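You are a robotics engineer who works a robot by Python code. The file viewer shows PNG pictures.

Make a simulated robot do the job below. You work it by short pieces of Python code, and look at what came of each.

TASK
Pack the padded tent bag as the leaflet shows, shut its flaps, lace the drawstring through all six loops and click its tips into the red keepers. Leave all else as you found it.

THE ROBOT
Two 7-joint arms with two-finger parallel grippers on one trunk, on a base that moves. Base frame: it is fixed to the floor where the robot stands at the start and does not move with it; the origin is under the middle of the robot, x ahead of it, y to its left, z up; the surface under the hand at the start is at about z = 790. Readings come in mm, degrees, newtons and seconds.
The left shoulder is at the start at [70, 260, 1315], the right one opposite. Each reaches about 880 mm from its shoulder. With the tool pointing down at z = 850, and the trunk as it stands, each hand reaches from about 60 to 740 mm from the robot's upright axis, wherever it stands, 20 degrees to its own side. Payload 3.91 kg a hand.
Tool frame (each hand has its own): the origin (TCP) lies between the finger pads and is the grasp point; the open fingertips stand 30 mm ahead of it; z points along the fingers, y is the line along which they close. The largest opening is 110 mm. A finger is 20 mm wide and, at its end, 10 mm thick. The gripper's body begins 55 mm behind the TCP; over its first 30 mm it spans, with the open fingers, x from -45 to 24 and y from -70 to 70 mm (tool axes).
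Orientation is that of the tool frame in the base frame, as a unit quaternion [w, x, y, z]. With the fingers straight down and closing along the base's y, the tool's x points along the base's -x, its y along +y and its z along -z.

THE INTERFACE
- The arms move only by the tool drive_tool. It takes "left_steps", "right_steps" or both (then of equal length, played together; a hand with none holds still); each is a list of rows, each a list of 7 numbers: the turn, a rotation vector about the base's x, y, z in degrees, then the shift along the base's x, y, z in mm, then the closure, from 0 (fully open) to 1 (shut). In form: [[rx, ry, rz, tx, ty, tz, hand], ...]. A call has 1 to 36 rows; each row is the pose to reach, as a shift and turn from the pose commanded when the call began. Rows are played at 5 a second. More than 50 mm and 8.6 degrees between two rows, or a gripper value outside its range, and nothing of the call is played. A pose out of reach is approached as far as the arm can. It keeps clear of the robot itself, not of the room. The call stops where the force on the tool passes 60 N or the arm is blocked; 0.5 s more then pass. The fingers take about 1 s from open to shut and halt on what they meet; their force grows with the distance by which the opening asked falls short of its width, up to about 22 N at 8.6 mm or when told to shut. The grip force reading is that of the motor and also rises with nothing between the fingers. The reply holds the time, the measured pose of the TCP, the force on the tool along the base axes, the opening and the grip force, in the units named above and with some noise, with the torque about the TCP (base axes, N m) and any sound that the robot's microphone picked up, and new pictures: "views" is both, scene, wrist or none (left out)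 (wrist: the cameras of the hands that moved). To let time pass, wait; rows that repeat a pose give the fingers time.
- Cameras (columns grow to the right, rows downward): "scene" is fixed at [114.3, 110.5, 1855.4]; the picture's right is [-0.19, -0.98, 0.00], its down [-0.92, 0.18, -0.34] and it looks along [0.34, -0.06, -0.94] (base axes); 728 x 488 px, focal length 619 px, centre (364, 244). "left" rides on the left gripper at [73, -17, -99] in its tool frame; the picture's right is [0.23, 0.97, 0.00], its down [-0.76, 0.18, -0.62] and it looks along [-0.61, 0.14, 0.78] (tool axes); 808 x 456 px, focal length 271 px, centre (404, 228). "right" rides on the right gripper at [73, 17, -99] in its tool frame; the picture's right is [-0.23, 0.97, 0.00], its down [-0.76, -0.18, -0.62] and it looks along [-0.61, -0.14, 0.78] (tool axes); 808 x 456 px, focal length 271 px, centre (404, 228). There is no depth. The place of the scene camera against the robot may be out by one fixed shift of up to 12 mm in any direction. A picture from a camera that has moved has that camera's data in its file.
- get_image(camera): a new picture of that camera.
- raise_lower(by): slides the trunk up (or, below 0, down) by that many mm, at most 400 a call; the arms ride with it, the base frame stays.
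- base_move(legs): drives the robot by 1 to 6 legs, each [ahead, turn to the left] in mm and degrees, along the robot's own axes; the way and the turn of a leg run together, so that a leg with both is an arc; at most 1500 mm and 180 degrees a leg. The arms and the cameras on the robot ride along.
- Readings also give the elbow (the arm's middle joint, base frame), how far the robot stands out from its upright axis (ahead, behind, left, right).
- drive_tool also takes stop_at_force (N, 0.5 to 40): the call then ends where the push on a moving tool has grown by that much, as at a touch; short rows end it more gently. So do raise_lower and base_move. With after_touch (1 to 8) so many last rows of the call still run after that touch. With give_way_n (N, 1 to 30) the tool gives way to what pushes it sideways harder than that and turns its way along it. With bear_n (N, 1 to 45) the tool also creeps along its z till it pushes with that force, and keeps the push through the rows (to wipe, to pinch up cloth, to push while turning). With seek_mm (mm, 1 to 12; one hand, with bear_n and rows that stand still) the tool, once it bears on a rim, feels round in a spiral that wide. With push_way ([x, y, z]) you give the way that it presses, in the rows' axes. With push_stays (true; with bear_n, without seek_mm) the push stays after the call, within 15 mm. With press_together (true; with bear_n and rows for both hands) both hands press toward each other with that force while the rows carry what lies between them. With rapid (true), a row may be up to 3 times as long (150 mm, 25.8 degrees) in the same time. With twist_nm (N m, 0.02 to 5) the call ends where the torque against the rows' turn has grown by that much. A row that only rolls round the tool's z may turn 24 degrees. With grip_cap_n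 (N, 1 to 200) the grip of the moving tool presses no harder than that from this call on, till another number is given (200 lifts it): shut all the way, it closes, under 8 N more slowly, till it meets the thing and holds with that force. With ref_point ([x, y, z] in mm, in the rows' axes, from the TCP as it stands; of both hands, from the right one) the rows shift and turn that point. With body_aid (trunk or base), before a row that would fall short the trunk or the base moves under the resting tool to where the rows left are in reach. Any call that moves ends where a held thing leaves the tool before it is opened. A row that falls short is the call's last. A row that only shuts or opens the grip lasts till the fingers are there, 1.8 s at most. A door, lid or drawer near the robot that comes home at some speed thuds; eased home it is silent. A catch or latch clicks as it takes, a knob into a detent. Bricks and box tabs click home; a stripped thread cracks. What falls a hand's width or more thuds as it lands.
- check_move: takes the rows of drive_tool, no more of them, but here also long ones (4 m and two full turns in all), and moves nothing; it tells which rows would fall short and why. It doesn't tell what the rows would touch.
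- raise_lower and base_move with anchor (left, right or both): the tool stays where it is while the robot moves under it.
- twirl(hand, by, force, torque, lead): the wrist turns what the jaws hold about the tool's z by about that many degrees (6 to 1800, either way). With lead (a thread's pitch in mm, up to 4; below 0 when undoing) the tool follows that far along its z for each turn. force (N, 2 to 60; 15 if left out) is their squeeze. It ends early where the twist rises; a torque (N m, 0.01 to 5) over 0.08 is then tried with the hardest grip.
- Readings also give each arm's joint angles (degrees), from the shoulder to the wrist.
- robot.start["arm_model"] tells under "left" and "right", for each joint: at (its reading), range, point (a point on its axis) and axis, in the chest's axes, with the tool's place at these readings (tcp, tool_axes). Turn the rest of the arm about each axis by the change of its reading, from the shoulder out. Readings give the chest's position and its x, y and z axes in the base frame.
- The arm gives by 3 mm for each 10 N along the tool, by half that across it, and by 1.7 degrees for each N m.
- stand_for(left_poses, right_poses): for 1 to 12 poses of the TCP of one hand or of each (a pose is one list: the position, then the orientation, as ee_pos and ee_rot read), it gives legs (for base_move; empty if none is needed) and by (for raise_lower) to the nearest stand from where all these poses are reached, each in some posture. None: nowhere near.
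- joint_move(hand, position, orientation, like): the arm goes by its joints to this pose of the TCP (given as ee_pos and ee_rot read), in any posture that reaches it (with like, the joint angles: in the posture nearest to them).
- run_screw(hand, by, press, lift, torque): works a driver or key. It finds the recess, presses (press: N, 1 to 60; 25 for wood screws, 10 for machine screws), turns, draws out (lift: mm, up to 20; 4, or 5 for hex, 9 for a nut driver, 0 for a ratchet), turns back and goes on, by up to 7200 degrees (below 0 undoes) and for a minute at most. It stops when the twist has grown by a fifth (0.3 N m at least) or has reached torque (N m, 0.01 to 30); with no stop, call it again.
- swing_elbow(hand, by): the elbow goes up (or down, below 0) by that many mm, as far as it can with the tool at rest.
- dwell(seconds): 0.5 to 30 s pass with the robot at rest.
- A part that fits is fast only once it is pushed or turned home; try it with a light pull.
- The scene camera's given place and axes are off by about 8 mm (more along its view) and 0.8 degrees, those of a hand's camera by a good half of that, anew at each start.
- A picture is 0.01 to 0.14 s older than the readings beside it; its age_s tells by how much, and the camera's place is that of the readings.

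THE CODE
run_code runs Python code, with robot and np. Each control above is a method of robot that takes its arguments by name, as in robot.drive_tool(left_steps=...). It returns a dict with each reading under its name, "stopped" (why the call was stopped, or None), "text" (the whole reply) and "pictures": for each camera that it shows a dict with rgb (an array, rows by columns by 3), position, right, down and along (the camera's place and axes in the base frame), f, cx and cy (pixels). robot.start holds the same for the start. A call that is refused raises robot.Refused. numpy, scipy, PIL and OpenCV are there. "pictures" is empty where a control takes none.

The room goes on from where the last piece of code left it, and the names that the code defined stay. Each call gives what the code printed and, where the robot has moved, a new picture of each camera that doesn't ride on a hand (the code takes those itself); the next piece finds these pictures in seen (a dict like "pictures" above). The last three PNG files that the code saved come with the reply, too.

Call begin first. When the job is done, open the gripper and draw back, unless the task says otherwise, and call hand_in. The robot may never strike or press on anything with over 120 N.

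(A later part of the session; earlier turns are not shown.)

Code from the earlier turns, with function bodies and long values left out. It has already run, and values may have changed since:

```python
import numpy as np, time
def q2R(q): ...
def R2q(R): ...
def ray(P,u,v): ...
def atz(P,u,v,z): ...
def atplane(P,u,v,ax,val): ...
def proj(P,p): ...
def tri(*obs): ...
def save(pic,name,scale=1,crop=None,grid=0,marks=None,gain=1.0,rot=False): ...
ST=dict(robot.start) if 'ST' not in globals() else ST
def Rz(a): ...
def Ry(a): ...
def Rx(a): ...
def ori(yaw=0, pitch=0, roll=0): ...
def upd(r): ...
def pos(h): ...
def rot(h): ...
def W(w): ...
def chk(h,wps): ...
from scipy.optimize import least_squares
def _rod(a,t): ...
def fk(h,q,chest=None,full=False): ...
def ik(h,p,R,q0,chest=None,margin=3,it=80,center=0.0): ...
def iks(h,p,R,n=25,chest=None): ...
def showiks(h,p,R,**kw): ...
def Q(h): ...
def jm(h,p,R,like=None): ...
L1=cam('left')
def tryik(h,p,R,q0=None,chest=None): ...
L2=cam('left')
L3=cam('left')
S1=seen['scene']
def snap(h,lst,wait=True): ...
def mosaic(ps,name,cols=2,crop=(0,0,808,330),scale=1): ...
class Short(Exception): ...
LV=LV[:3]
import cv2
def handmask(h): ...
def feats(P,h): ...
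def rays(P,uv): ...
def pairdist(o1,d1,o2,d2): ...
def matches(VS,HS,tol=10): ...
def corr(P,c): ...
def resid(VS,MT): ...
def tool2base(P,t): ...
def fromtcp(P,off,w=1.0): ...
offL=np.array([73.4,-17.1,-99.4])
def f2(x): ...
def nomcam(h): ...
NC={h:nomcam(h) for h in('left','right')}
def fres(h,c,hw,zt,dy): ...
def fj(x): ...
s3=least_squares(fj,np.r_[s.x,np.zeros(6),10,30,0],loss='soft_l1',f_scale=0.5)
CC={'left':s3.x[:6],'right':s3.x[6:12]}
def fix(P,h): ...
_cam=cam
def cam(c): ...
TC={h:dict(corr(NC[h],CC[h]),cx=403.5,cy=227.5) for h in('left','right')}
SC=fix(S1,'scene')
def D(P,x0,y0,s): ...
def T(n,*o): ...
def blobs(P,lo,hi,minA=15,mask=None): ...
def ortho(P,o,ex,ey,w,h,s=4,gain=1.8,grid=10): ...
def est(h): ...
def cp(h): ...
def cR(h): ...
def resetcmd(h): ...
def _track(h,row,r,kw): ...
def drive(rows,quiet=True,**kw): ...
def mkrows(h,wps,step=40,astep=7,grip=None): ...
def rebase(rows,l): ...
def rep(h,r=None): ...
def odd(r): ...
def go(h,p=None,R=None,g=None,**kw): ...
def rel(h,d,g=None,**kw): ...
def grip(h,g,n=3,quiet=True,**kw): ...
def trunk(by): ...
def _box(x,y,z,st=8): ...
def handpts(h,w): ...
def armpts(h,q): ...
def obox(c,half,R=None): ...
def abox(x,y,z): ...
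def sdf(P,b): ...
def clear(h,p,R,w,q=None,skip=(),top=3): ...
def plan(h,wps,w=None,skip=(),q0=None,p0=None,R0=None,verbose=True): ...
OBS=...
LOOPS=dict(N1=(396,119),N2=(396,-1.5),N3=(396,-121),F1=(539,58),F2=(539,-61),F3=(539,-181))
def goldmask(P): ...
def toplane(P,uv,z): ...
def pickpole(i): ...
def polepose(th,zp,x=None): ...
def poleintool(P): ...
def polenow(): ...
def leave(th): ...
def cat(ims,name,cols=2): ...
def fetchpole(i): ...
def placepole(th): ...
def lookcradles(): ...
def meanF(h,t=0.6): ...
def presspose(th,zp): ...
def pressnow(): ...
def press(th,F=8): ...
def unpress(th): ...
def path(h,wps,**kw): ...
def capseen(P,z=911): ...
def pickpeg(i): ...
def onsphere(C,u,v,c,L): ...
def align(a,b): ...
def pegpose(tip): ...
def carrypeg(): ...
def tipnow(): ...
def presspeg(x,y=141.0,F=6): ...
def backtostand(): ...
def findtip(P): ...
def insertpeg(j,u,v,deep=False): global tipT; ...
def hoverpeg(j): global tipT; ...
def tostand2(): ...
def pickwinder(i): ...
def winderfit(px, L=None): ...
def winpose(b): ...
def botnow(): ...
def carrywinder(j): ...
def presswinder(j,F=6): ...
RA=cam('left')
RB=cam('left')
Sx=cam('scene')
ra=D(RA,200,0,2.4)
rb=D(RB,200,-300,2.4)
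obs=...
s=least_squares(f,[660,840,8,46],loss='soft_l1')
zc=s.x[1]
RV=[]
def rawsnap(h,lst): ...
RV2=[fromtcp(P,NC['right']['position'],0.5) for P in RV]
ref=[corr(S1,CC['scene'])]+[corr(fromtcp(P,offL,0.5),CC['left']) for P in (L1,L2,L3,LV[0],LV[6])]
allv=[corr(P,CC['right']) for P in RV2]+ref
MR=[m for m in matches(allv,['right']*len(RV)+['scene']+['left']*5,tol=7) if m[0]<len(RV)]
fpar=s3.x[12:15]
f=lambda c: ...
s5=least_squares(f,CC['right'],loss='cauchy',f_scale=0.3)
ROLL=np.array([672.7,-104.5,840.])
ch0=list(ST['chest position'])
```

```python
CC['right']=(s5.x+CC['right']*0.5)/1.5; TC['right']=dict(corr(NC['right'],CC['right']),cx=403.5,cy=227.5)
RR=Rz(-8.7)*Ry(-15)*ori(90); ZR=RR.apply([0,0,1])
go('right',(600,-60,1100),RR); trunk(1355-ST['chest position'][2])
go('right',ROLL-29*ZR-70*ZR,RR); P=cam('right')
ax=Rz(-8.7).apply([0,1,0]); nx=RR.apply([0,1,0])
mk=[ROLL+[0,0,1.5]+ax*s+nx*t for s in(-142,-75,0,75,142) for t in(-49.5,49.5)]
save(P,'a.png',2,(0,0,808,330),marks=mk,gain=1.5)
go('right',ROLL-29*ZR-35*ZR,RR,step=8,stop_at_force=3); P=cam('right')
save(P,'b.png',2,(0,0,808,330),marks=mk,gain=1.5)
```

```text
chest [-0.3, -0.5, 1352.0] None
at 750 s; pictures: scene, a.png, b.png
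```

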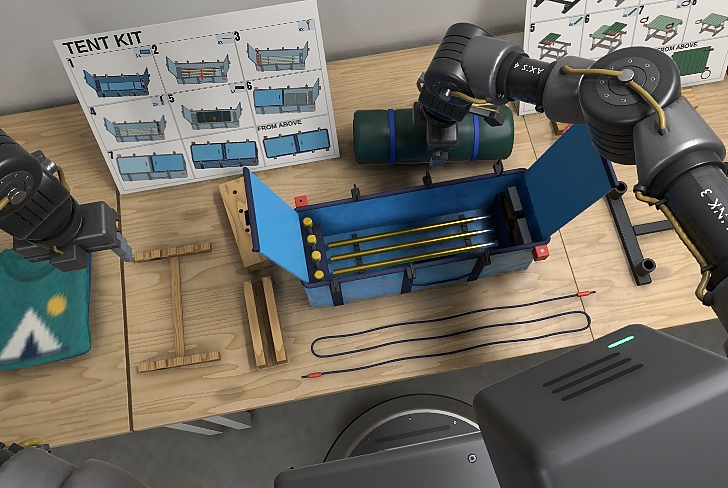

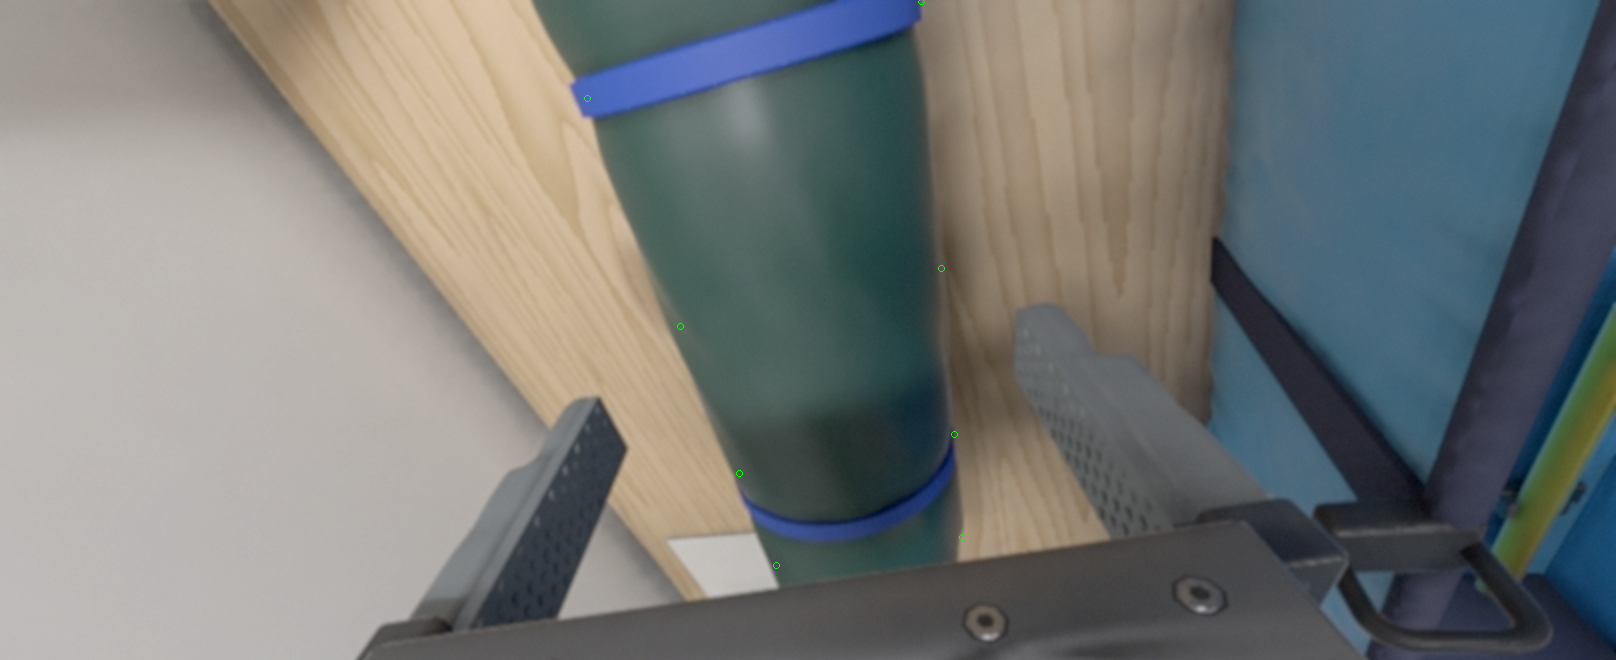

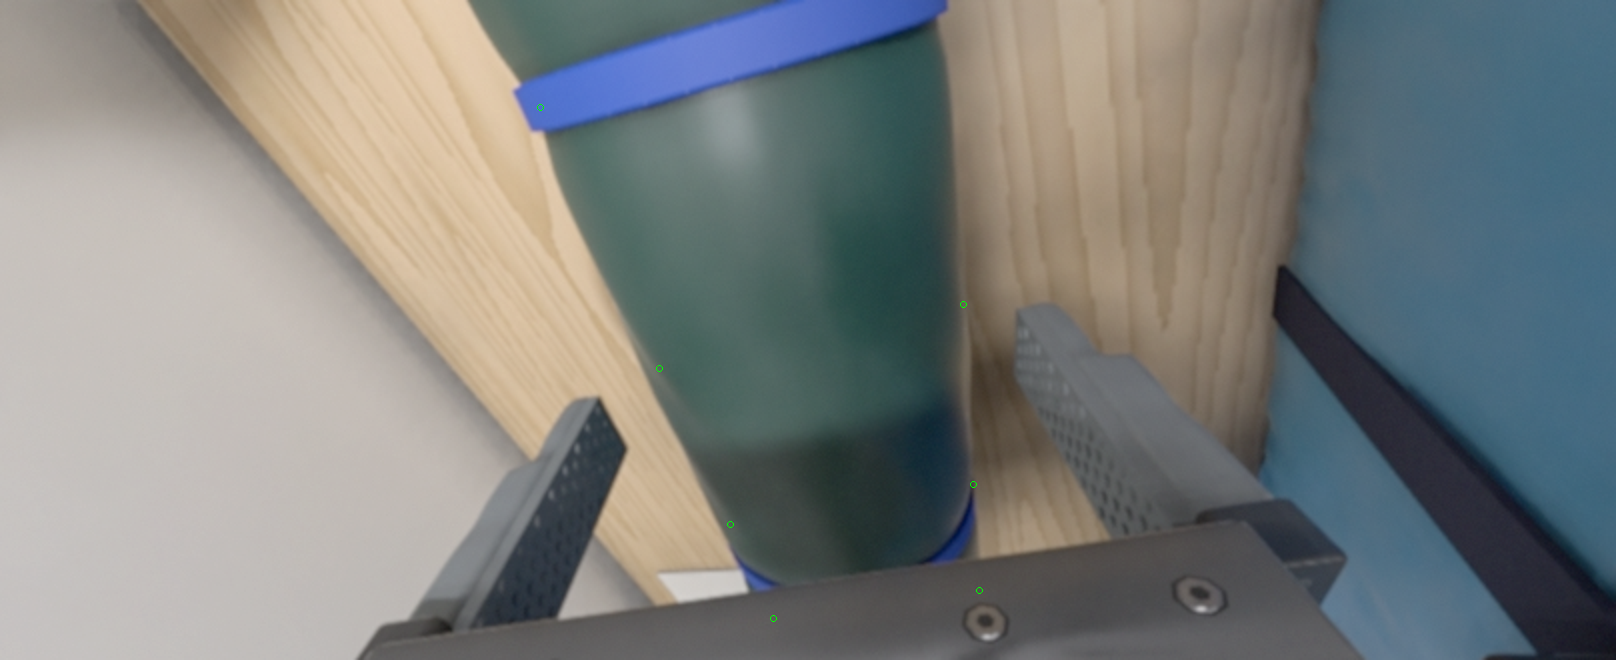

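```python
r=go('right',ROLL+[0.8,0,0]-29*ZR,RR,step=4,stop_at_force=3)
print(grip('right',1,n=5),ST['right_grip_force'],meanF('right'))
P0=cam('right')
rel('right',(0,0,10),step=2); print(meanF('right',1.5),ST['right_moment'],ST['right_width'])
P1=cam('right'); print(meanF('right',3),ST['right_width']); P2=cam('right')
cat([save(Q_,None,1.4,(200,0,620,300),gain=1.5) for Q_ in(P0,P1,P2)],'a.png',3)
```

```text
103.4 22.0 [-0.6 -1.2  0.6]
[-0.3 -0.3 -7.2] [0.02, 0.05, -0.02] 103.4
[ 1.  -0.4 -8.5] 103.4
at 760 s; pictures: scene, a.png
```

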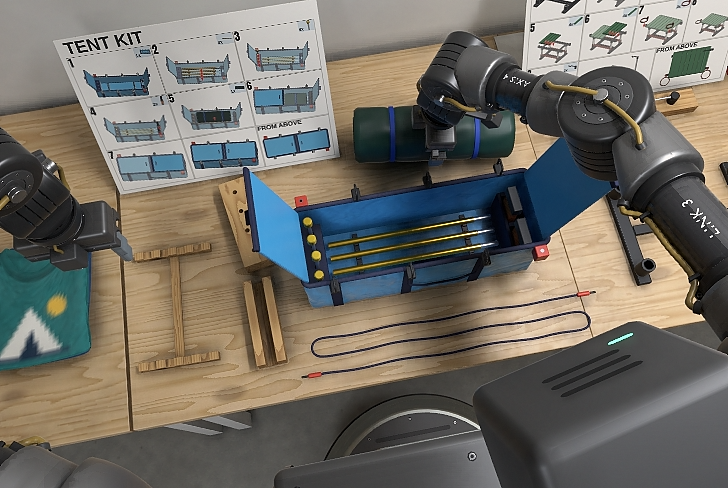

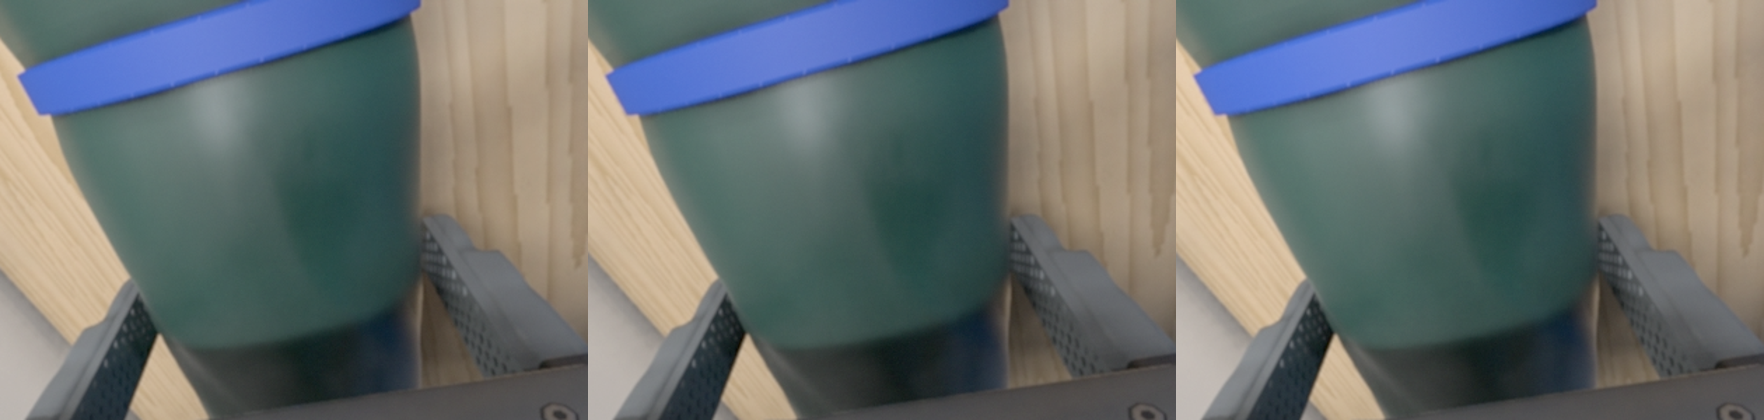

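```python
rel('right',(0,0,-9),step=2); print(meanF('right'))
grip('right',0,n=3)
rel('right',-31*ZR,step=8)
print(grip('right',1,n=5),ST['right_grip_force'],meanF('right'),ST['right_width'])
rel('right',(0,0,7),step=1.5); print(meanF('right',1.5),ST['right_moment'],ST['right_width'])
P1=cam('right'); print(meanF('right',6),ST['right_width']); P2=cam('right')
cat([save(Q_,None,1.4,(200,0,620,300),gain=1.5) for Q_ in(P1,P2)],'a.png',2)
```

```text
[ 0.7 -0.1 -8.4]
65.5 22.4 [-7.9 -1.  20.2] 65.5
[-5.5  1.  14.4] [-0.02, 0.2, -0.07] 50.4
[-5.2  0.5 14.5] 50.4
at 779 s; pictures: scene, a.png
```

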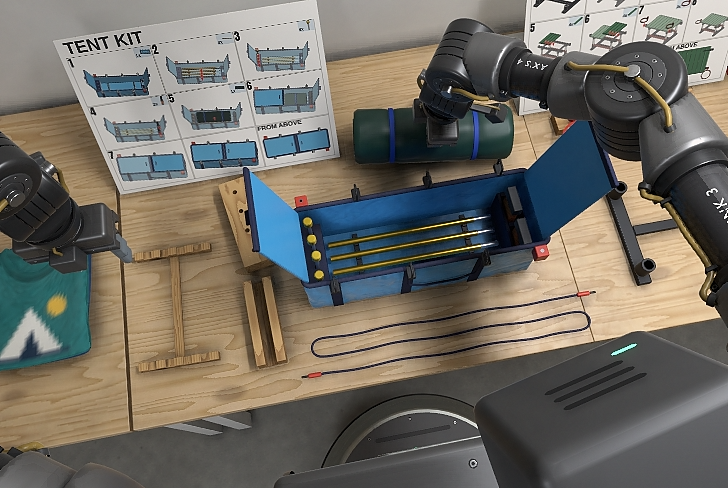

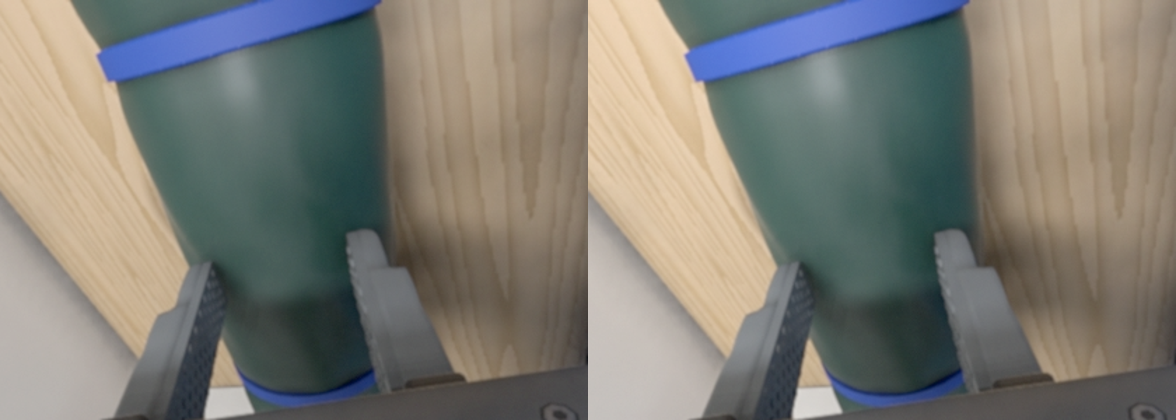

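```python
grip('right',0,n=4); resetcmd('right')
go('right',ROLL-29*ZR-35*ZR,RR,step=8); P=cam('right')
save(P,'a.png',1.5,(0,0,808,330),marks=mk,gain=1.5)
r=go('right',ROLL+[0.8,0,0]-26*ZR,RR,step=4,stop_at_force=3)
assert not r['stopped']
print(grip('right',1,n=5),meanF('right'))
rel('right',(0,0,15),step=3); print(meanF('right'),ST['right_width'])
rollT=cR('right').inv().apply(ROLL+[0.8,0,15]-cp('right')); print(rollT)
R2_=Ry(-15)*ori(90); tgt=np.array([612,-31,855.])
go('right',tgt-R2_.apply(rollT),R2_,step=10,astep=2)
r=rel('right',(0,0,-20),step=1,stop_at_force=5); print(meanF('right'),est('right')+rot('right').apply(rollT))
```

```text
right pos [ 659.3 -103.9  899.4] z [ 0.28 -0.04 -0.96] F [-1.0, -0.7, -0.5] w 110.2 q [  78    2 -114   52  -55   -9   62]
   > stopped in row 2 (right hand): the force on the tool changed by as much as was asked; the commanded pose now lies on the row's line, as far along as the tool got
Traceback (most recent call last):
  File "code83", line 6, in <module>
    assert not r['stopped']
           ^^^^^^^^^^^^^^^^
AssertionError
at 785 s; pictures: scene, a.png
```

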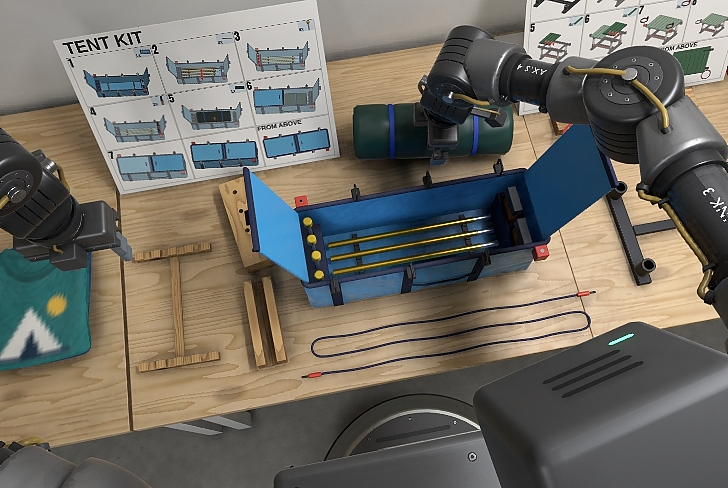

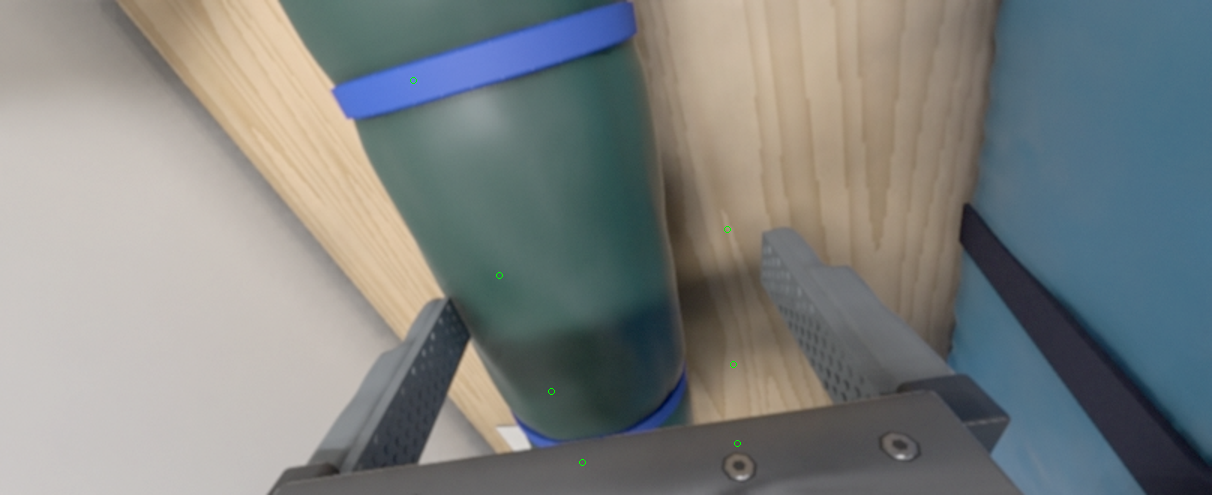

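```python
rel('right',-25*ZR,step=8); meanF('right',3); Pa=cam('right'); meanF('right',1); P=cam('right'); Sx=cam('scene')
cat([save(Q_,None,2,(200,0,620,300),gain=1.5,marks=mk) for Q_ in(Pa,P)],'a.png',2)
def greenmask(P):
    hsv=cv2.cvtColor(P['rgb'],cv2.COLOR_RGB2HSV); m=cv2.inRange(hsv,np.array((45,25,0)),np.array((130,255,255))); return m
def fitroll(x0):
    ob=[]
    m=greenmask(P)
    for v in range(70,230,15):
        u0=int(proj(P,x0)[0]); row=cv2.medianBlur(m,5)[v]>0
        l=u0
        while row[l]: l-=1
        r_=u0
        while row[r_]: r_+=1
        ob+=[(P,l+0.5,v),(P,r_-0.5,v)]
    def f(x):
        c=np.array([x[0],x0[1],841.7]); ax=np.array([np.sin(np.radians(x[1])),np.cos(np.radians(x[1])),0]); out=[]
        for P_,u,v in ob:
            o,d=ray(P_,u,v); n=np.cross(ax,d); n/=np.linalg.norm(n); out.append(abs(n@(c-o))-x[2])
        return np.array(out)
    s=least_squares(f,[x0[0],8,49],loss='cauchy'); print(np.round(s.x,1),np.round(s.fun,1)); return s.x
xr=fitroll(ROLL+[8,0,0])
```

```text
[684.5   8.7  47.9] [-2.1 -0.7 -0.4 -0.4 -0.  -0.7  0.3  1.4  0.7  1.8  0.6  0.9 -0.2  0.7
 -0.4  0.4  0.  -4.4  0.5 -3.4 -0.4 -2.3]
at 790 s; pictures: scene, a.png
```

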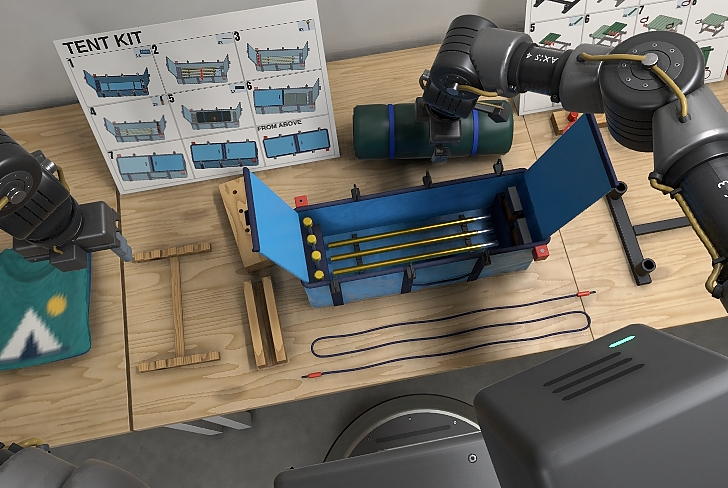

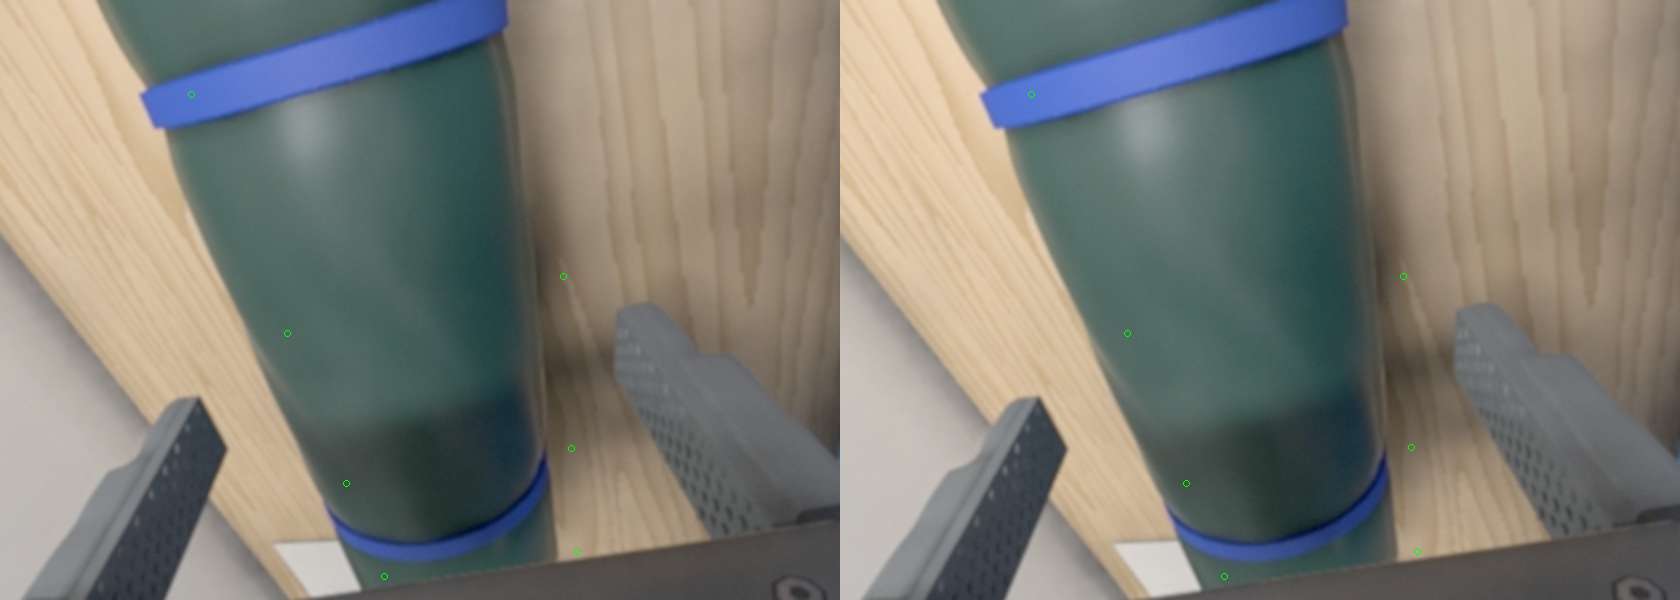

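```python
ROLL=np.array([683.8,-105.5,840.])
go('right',ROLL-26*ZR-50*ZR,RR,step=8)
r=go('right',ROLL-26*ZR,RR,step=4,stop_at_force=3)
assert not r['stopped']
print(grip('right',1,n=5),meanF('right'))
rel('right',(0,0,15),step=3); print(meanF('right'),ST['right_width'],ST['right_moment'])
rollT=np.array([0,0,26.])
R2_=Ry(-15)*ori(90); tgt=np.array([618,-31,855.])
go('right',tgt-R2_.apply(rollT),R2_,step=10,astep=2)
r=rel('right',(0,0,-20),step=1,stop_at_force=5); print(meanF('right'),est('right')+rot('right').apply(rollT))
```

```text
102.0 [ 1.7 -1.9  1.5]
[-0.7 -0.6 -8.4] 102.0 [0.02, 0.02, -0.02]
right pos [610.6 -30.4 865.5] z [ 0.25  0.   -0.97] F [1.8, -0.6, -5.9] w 102.0 q [  74   -5 -114   52  -55  -12   59]
   > stopped in row 18 (right hand): the force on the tool changed by as much as was asked; the commanded pose now lies on the row's line, as far along as the tool got
[ 3.2  1.8 -5.5] [616.88200518 -31.02790636 839.93735341]
at 806 s; pictures: scene
```

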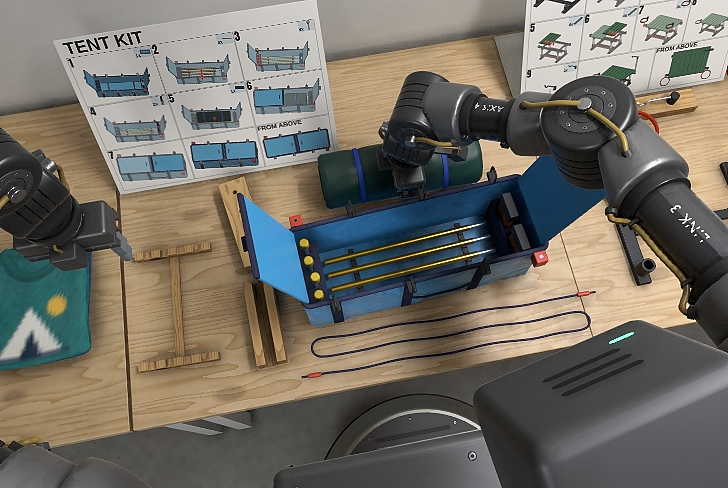

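```python
rel('right',(30,0,6),step=5); print(meanF('right'),ST['right_width'])
def keepers(P):
    out=[]
    hsv=cv2.cvtColor(P['rgb'],cv2.COLOR_RGB2HSV)
    return out
Sx=cam('scene')
cat([save(Sx,None,12,(275,200,315,240),grid=5,gain=1.2),save(Sx,None,12,(520,237,560,277),grid=5,gain=1.2),save(SC,None,12,(282,181,322,221),grid=5,gain=1.2),save(SC,None,12,(523,230,563,270),grid=5,gain=1.2)],'a.png',4)
```

```text
[-0.6  0.9 -7.8] 101.9
at 808 s; pictures: scene, a.png
```

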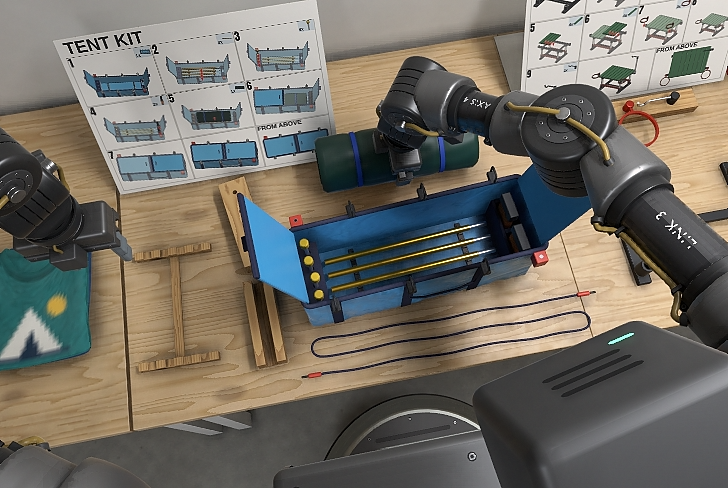

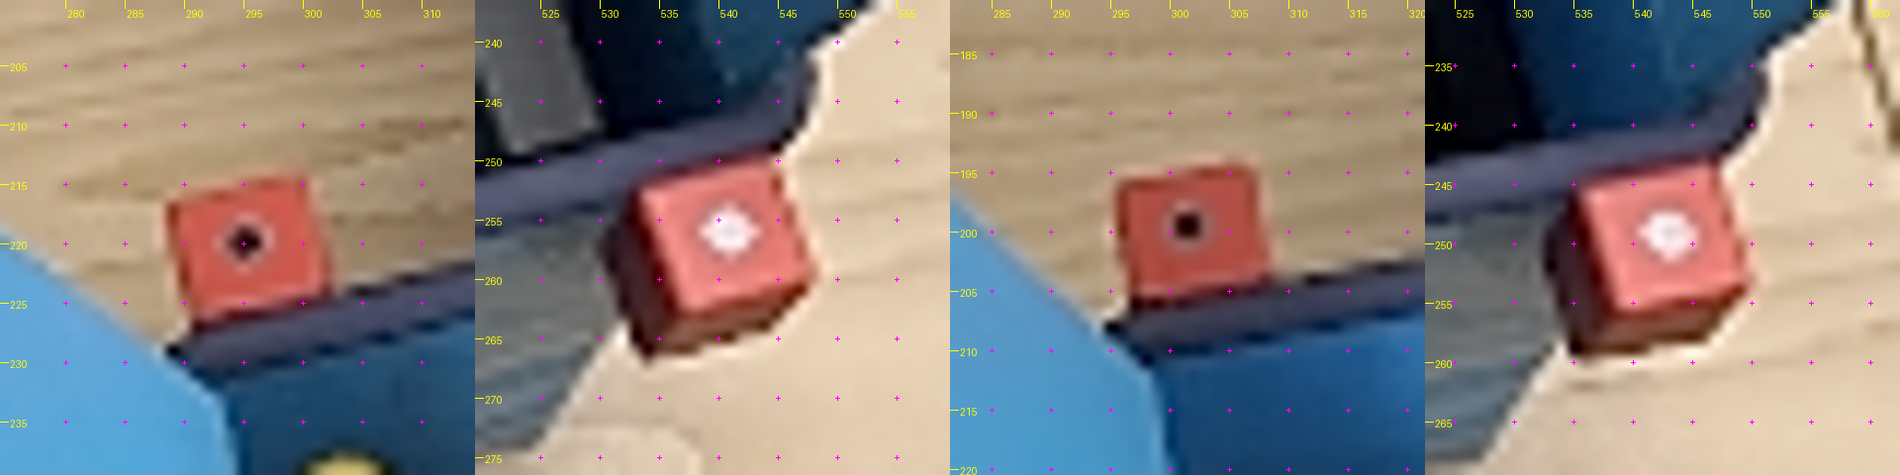

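```python
K0=[atz(SC,301.4,199.4,933),atz(SC,543,249.1,933)]; print(K0)
BAGKEYS=['wallN','wallF','wallL','wallR','flapL','flapR','tabL','tabR','keepL','keepR']+list(LOOPS)+[k+'b' for k in LOOPS]
OBS0={k:OBS[k] for k in BAGKEYS}
OBS['pegs']=abox((495,655),(228,290),(791,825)); OBS['winders']=abox((312,468),(222,278),(791,822)); OBS.pop('roll')
C0=np.array([467.3,-31,0])
def findkeeper(S,guess):
    a=S['rgb'].astype(float); u,v=map(int,np.round(guess)); w=a[v-14:v+15,u-14:u+15]
    red=(w[...,0]>150)&(w[...,0]>1.45*w[...,1])&(w[...,0]>1.45*w[...,2])
    n,lab,st,ce=cv2.connectedComponentsWithStats(red.astype(np.uint8)); i=1+np.argmax(st[1:,4])
    hull=cv2.convexHull(np.argwhere(lab==i)[:,::-1].astype(np.int32)); m=np.zeros(red.shape,np.uint8); cv2.fillPoly(m,[hull],1); m=cv2.erode(m,np.ones((3,3),np.uint8))
    rr=(w[...,0]-w[...,1])/(w[...,0]+30); wt=np.clip(np.median(rr[lab==i])*0.7-rr,0,None)*m
    yy,xx=np.mgrid[:29,:29]; return u-14+(wt*xx).sum()/wt.sum(),v-14+(wt*yy).sum()/wt.sum()
KPX0=[findkeeper(SC,(301,199)),findkeeper(SC,(543,249))]; K0=[atz(SC,*k,933) for k in KPX0]; print(KPX0)
BAG=[Rz(0),np.zeros(3)]
def B(p): return BAG[0].apply(np.array(p,float)-C0)+C0+BAG[1]
def setbag(R,t):
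    BAG[0]=R; BAG[1]=np.array(t,float)
    for k,(c,hf,Rb) in OBS0.items(): OBS[k]=(B(c),hf,R.as_matrix()@Rb)
def locbag(S=None,g=None):
    S=S or cam('scene'); g=g or [proj(S,B(k)) for k in K0]
    K=[atz(S,*findkeeper(S,x),933) for x in g]
    a=lambda k: np.degrees(np.arctan2(*(k[0]-k[1])[1::-1])); R=Rz(a(K)-a(K0))
    t=(K[0]+K[1])/2-C0-R.apply((K0[0]+K0[1])/2-C0); t[2]=0; setbag(R,t)
    print('bag yaw',round(a(K)-a(K0),2),'shift',np.round(t,1),'len',round(np.linalg.norm(K[0]-K[1])-np.linalg.norm(K0[0]-K0[1]),1))
locbag(Sx,[(295,220),(541,256)])
Rp=ori(180,-40); zp=Rp.apply([0,0,1])
w0=B((403,55,815)); print(w0)
wps=[((330,330,1090),ori(180,-10)),((270,250,1000),ori(180,-30)),(w0+[-45,0,60]-30*zp,Rp),(w0+[-20,0,0]-30*zp,Rp),(w0+[-6,0,0]-30*zp,Rp)]
print(cp('left')); plan('left',wps,w=0)
```

```text
[array([545.85309551, 149.29770493, 933.        ]), array([ 388.96717603, -210.5706643 ,  933.        ])]
[(np.float64(301.708034687891), np.float64(199.57355502179297)), (np.float64(542.9749747173198), np.float64(249.1755080574992))]
bag yaw 3.77 shift [-22.6  10.2   0. ] len -2.0
[374.87998072  60.82528539 815.        ]
[ 460.7  429.9 1073. ]
[ 330.  330. 1090.] ikerr 39.2 [ 124   50 -144  141  -54   -8  -11] [(74.6, 'body', 'flapL'), (102.3, 'finger', 'flapL'), (110.0, 'finger', 'tabL')]
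[ 270.  250. 1000.] ikerr 86.6 [  57   49 -125  141    2  -92  -70] [(59.5, 'body', 'flapL'), (89.9, 'finger', 'flapL'), (107.5, 'body', 'tabL')]
[311.  61. 898.] ikerr 70.7 [  48   15 -119  123   -1 -107  -61] [(27.7, 'finger', 'N1'), (27.9, 'finger', 'N1b'), (45.9, 'finger', 'wallN')]
[336.  61. 838.] ikerr 0.0 [  48   14 -123  111   -3  -95  -56] [(11.7, 'finger', 'wallN'), (17.6, 'finger', 'table'), (28.7, 'cam', 'N1')]
[350.  61. 838.] ikerr 0.0 [  48   15 -120  110   -3  -94  -58] [(-2.3, 'finger', 'wallN'), (17.6, 'finger', 'table'), (23.6, 'cam', 'N1')]
at 808 s; pictures: none, as the robot has not moved
```

```python
def mutual(h,p,R,w,q):
    o='right' if h=='left' else 'left'
    def allp(h,p,R,w,q):
        Rm=R.as_matrix(); return np.vstack([np.c_[v[:,:3]@Rm.T+np.array(p,float),v[:,3]] for v in handpts(h,w).values()]+[armpts(h,q)])
    A=allp(h,p,R,w,q); Bq=allp(o,cp(o),cR(o),ST[o+'_width'],Q(o))
    d=np.linalg.norm(A[:,None,:3]-Bq[None,:,:3],axis=2)-A[:,None,3]-Bq[None,:,3]; return round(float(d.min()),1)
_clear=clear
def clear(h,p,R,w,q=None,skip=(),top=3):
    out=_clear(h,p,R,w,q,skip,top)
    if q is not None and 'other' not in skip: out=sorted(out+[(mutual(h,p,R,w,q),'hand','other')])[:top]
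    return out
Rp=Rz(2)*ori(180,-15); zp=Rp.apply([0,0,1])
w0=B((510,22,835))
print(cp('right'))
rel('right',(15,-70,0),step=10)
wps=[((450,400,1175),ori(180)),((440,60,1175),ori(180,-10)),(w0+[-8,0,130]-30*zp,Rp),(w0-30*zp,Rp),(w0+[25,0,0]-30*zp,Rp)]
plan('left',wps,w=0)
```

```text
[640.24 -30.28 872.68]
[ 450.  400. 1175.] ikerr 0.0 [ 123   56 -120  117  -81   15  -33] [(149.1, 'body', 'flapL'), (155.4, 'body', 'tabL'), (177.4, 'finger', 'tabL')]
[ 440.   60. 1175.] ikerr 0.0 [ 117    8 -105  120  -71    8   22] [(36.5, 'finger', 'flapL'), (65.3, 'finger', 'tabL'), (117.8, 'body', 'flapL')]
[468.  35. 994.] ikerr 0.0 [  95   -1 -120  106  -65  -17   18] [(30.0, 'finger', 'F1'), (38.6, 'finger', 'wallF'), (44.6, 'finger', 'F1b')]
[476.  35. 864.] ikerr 0.0 [  80   -3 -128   89  -53  -24    5] [(7.0, 'finger', 'wallF'), (13.6, 'body', 'F1'), (13.7, 'cam', 'F1')]
[501.  35. 864.] ikerr 0.0 [  80   -3 -128   84  -52  -21    1] [(-5.3, 'body', 'F1b'), (-2.5, 'finger', 'wallF'), (-2.4, 'body', 'wallF')]
at 810 s; pictures: scene
```

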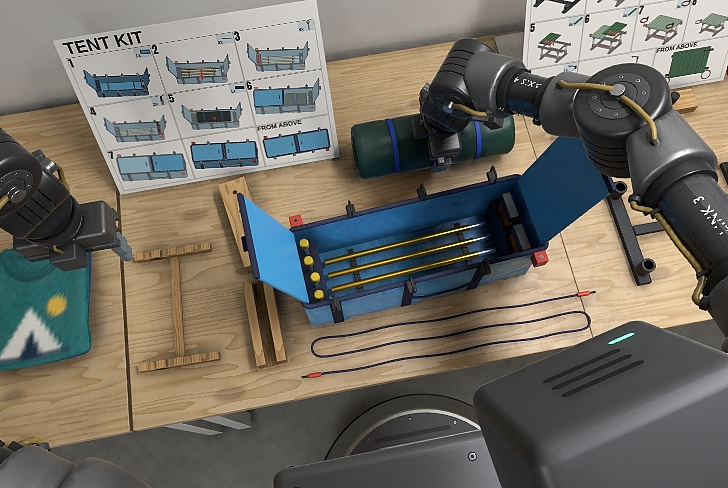

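```python
w0=B((510,5,835))
path('left',[((450,400,1175),ori(180),W(1)),((440,60,1175),ori(180,-10)),(w0+[-8,0,130]-30*zp,Rp)])
go('left',w0-30*zp,Rp,step=6,stop_at_force=3)
r=rel('left',(27,-4,0),step=1.5,stop_at_force=12); print(meanF('left'))
rel('left',(-10,0,0),step=4); rel('left',(-6,0,130),step=20)
Sx=cam('scene'); locbag(Sx,[(299,205),(542,251)])
```

```text
[-3.9  0.4  0.1]
bag yaw 1.66 shift [-9.2 11.8  0. ] len -0.9
at 828 s; pictures: scene
```

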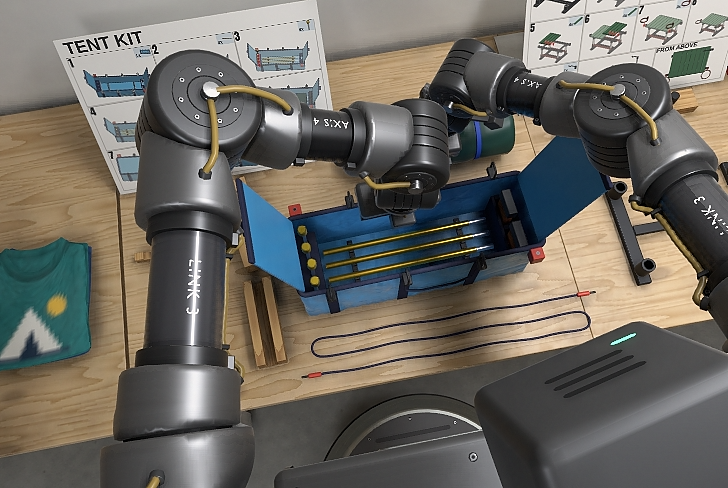

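```python
w0=B((508,8,835))
go('left',w0+[-6,0,110]-30*zp,Rp); go('left',w0-30*zp,Rp,step=6,stop_at_force=3)
r=rel('left',(14,0,0),step=1,stop_at_force=2); print(est('left')+30*zp)
r=rel('left',(10,0,0),step=1,stop_at_force=10); print(meanF('left'))
rel('left',(-10,0,0),step=4); rel('left',(-6,0,130),step=20)
path('left',[((440,60,1175),ori(180,-10)),((450,400,1175),ori(180))])
Sx=cam('scene'); locbag(Sx)
```

```text
[510.72267346  20.99407647 836.67767455]
[-3.8  0.3 -0.2]
bag yaw -0.02 shift [ 0.7 13.   0. ] len 0.9
at 847 s; pictures: scene
```

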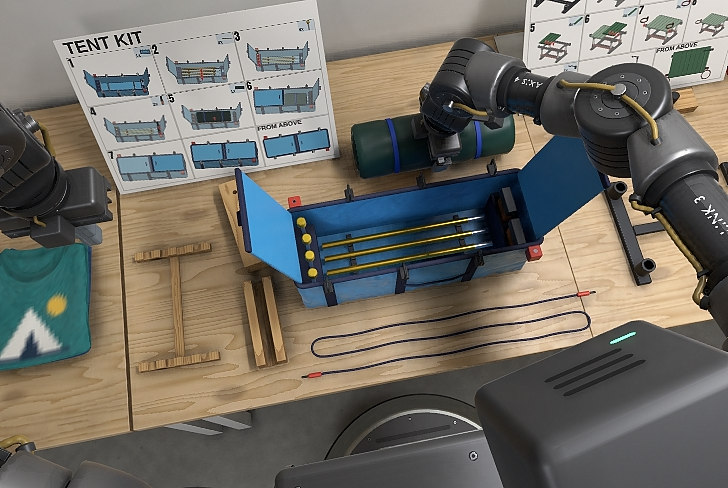

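```python
R9=Ry(-9)*ori(90)
def rollpose(c,R=R9): return np.array(c,float)-R.apply(rollT),R
wps=[rollpose((650,-60,1030),Ry(-15)*ori(90)),rollpose((560,-18,1030)),rollpose((470,-18,1030)),rollpose((470,-18,975))]
plan('right',wps+[rollpose((473.5,-18,930))],w=102)
path('right',wps[:3],step=15,astep=2)
print(meanF('right'),ST['right_width'],ST['right_moment'])
Sx=cam('scene'); P=cam('right')
c=est('right')+rot('right').apply(rollT)
save(Sx,'a.png',4,(280,130,560,300),marks=[c+(0,s,t) for s in(-142,142) for t in(-50,0,50)]+[c+(t,s,0) for s in(-75,75) for t in(-50,50)],gain=1.4)
```

```text
[ 643.  -60. 1055.] ikerr 0.0 [  92    3 -104   67  -72   -6   65] [(33.4, 'finger', 'F2'), (39.5, 'body', 'F2'), (39.9, 'finger', 'F2b')]
[ 556.  -18. 1056.] ikerr 0.0 [  92    1 -100   81  -79   -6   80] [(59.4, 'finger', 'F2'), (82.5, 'finger', 'wallF'), (83.4, 'finger', 'F2b')]
[ 466.  -18. 1056.] ikerr 0.1 [  93    2 -101  104  -81   -9  102] [(64.7, 'finger', 'N2'), (82.0, 'finger', 'F2'), (84.5, 'finger', 'wallN')]
[ 466.  -18. 1001.] ikerr 0.0 [  87    2 -105  100  -77  -14   98] [(18.1, 'finger', 'N2'), (29.6, 'finger', 'wallN'), (30.8, 'finger', 'F2')]
[469. -18. 956.] ikerr 0.0 [  83    1 -108   95  -73  -18   94] [(2.8, 'finger', 'wallF'), (2.9, 'finger', 'wallN'), (12.9, 'finger', 'N2b')]
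[-0.1  0.5 -7.6] 101.9 [-0.08, 0.03, -0.01]
at 854 s; pictures: scene, a.png
```

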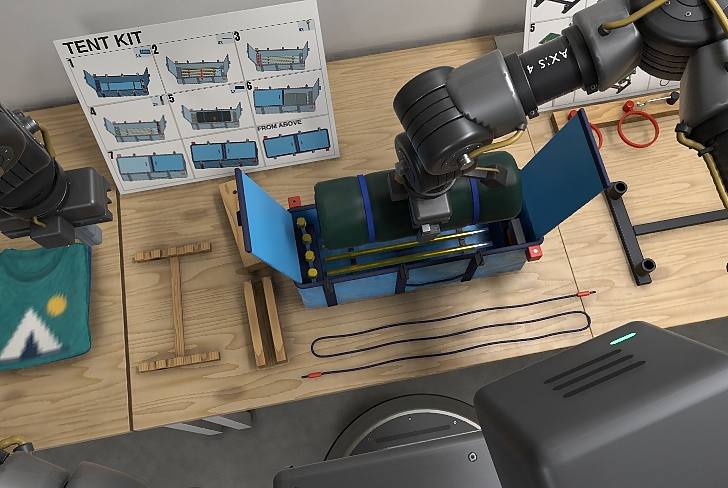

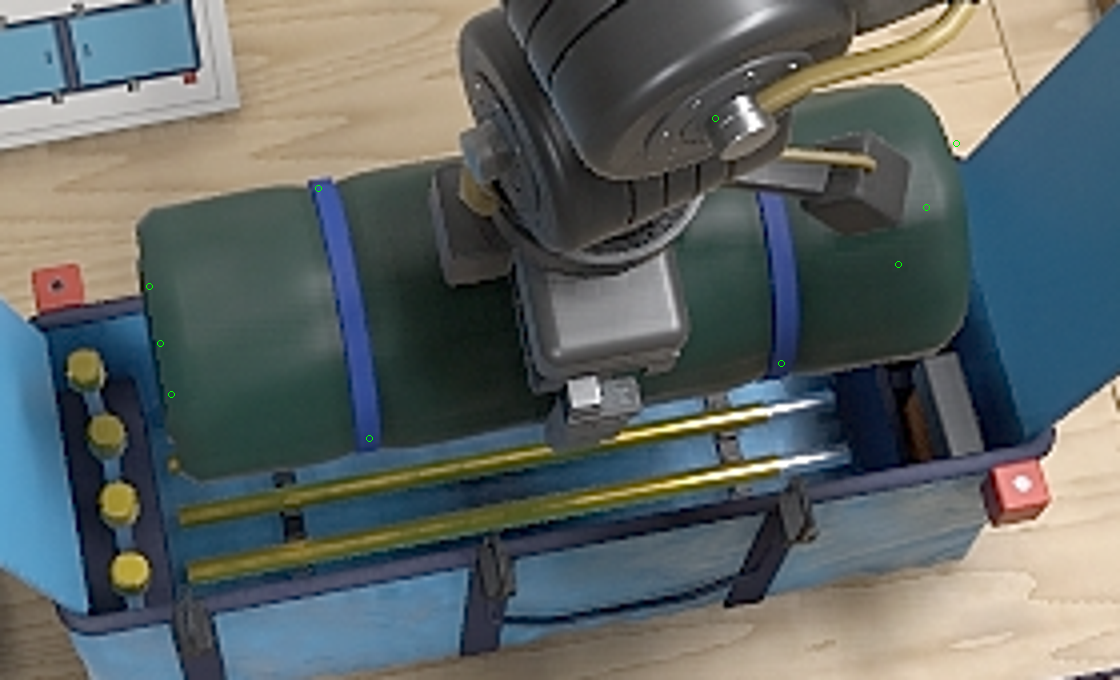

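```python
r=go('right',*rollpose((470,-18.5,965)),step=4,stop_at_force=3)
P=cam('right')
if not r['stopped']:
    r=path('right',[rollpose((473,-18.5,950)),rollpose((473,-18.5,922))],step=1.2,stop_at_force=3)
print(meanF('right'),ST['right_moment'],est('right')+rot('right').apply(rollT))
P2=cam('right'); cat([save(Q_,None,1.6,(100,0,700,330),gain=1.5) for Q_ in(P,P2)],'a.png',2)
```

```text
right pos [469.8 -18.4 954.5] z [ 0.17  0.   -0.99] F [-0.3, -0.3, -7.9] w 101.9 q [  90   -2 -119   98  -63  -13   99]
   > stopped in row 33 (right hand): the force on the tool changed by as much as was asked; the commanded pose now lies on the row's line, as far along as the tool got
[ 0.1 -0.9 -8. ] [-0.01, 0.01, 0.04] [474.02489836 -18.70257679 928.40300401]
at 865 s; pictures: scene, a.png
```

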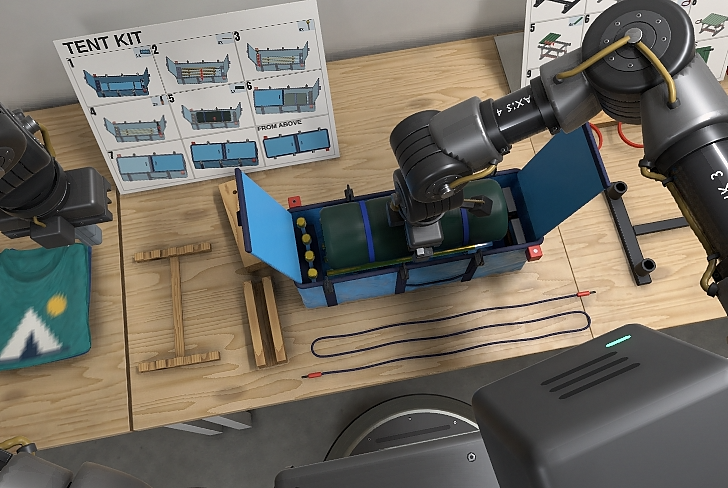

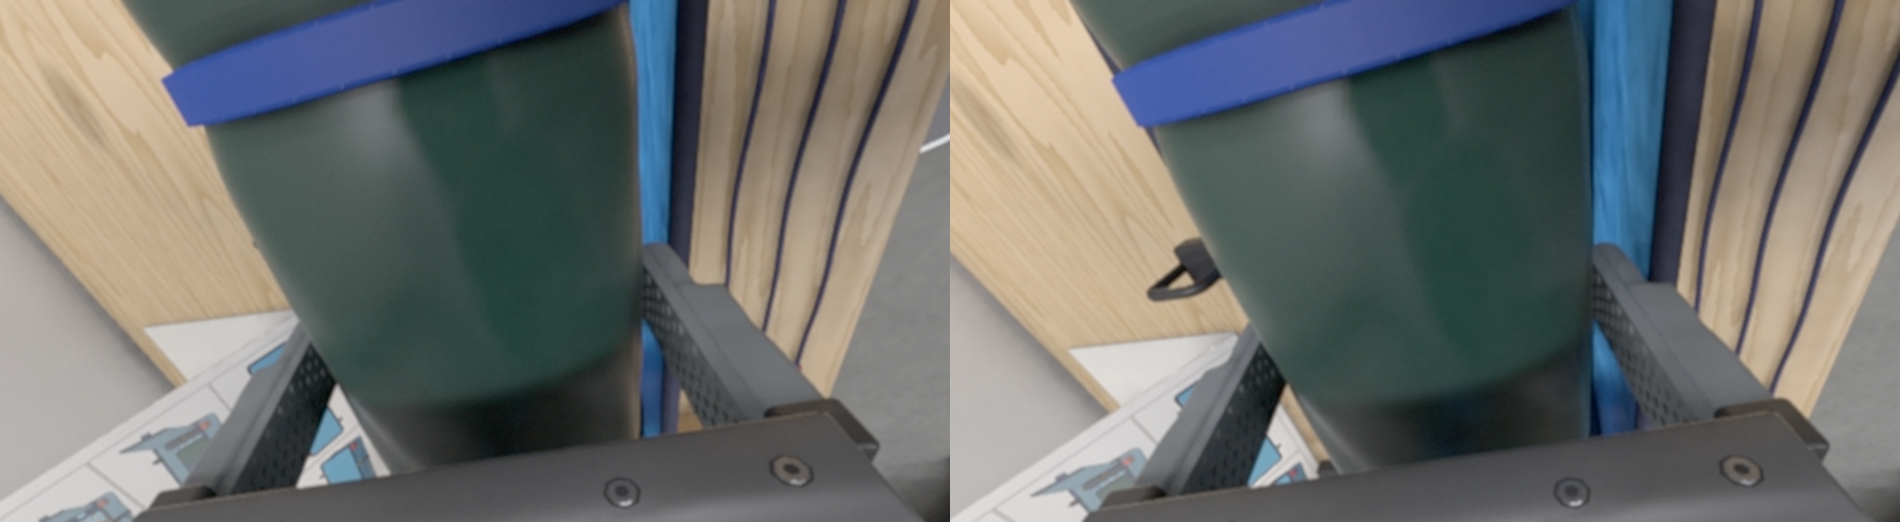

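```python
rel('right',(0,0,1))
grip('right',W(106),n=5,quiet=False); print(meanF('right',1))
P=cam('right')
rel('right',(-8,0,60),step=6); grip('right',0)
go('right',(468,-30,1090),ori(90,0)); P2=cam('right'); Sx=cam('scene'); locbag(Sx)
cat([save(Q_,None,1.6,(100,0,700,330),gain=1.5) for Q_ in(P,P2)],'a.png',2)
```

```text
right pos [469.1 -18.4 955.8] z [ 0.17  0.   -0.99] F [-0.3, -0.6, 0.7] w 106.0 q [  90   -2 -119   97  -63  -13   99]
[-0.6  0.6 -0.8]
bag yaw 0.06 shift [ 0.4 13.1  0. ] len 0.7
at 873 s; pictures: scene, a.png
```

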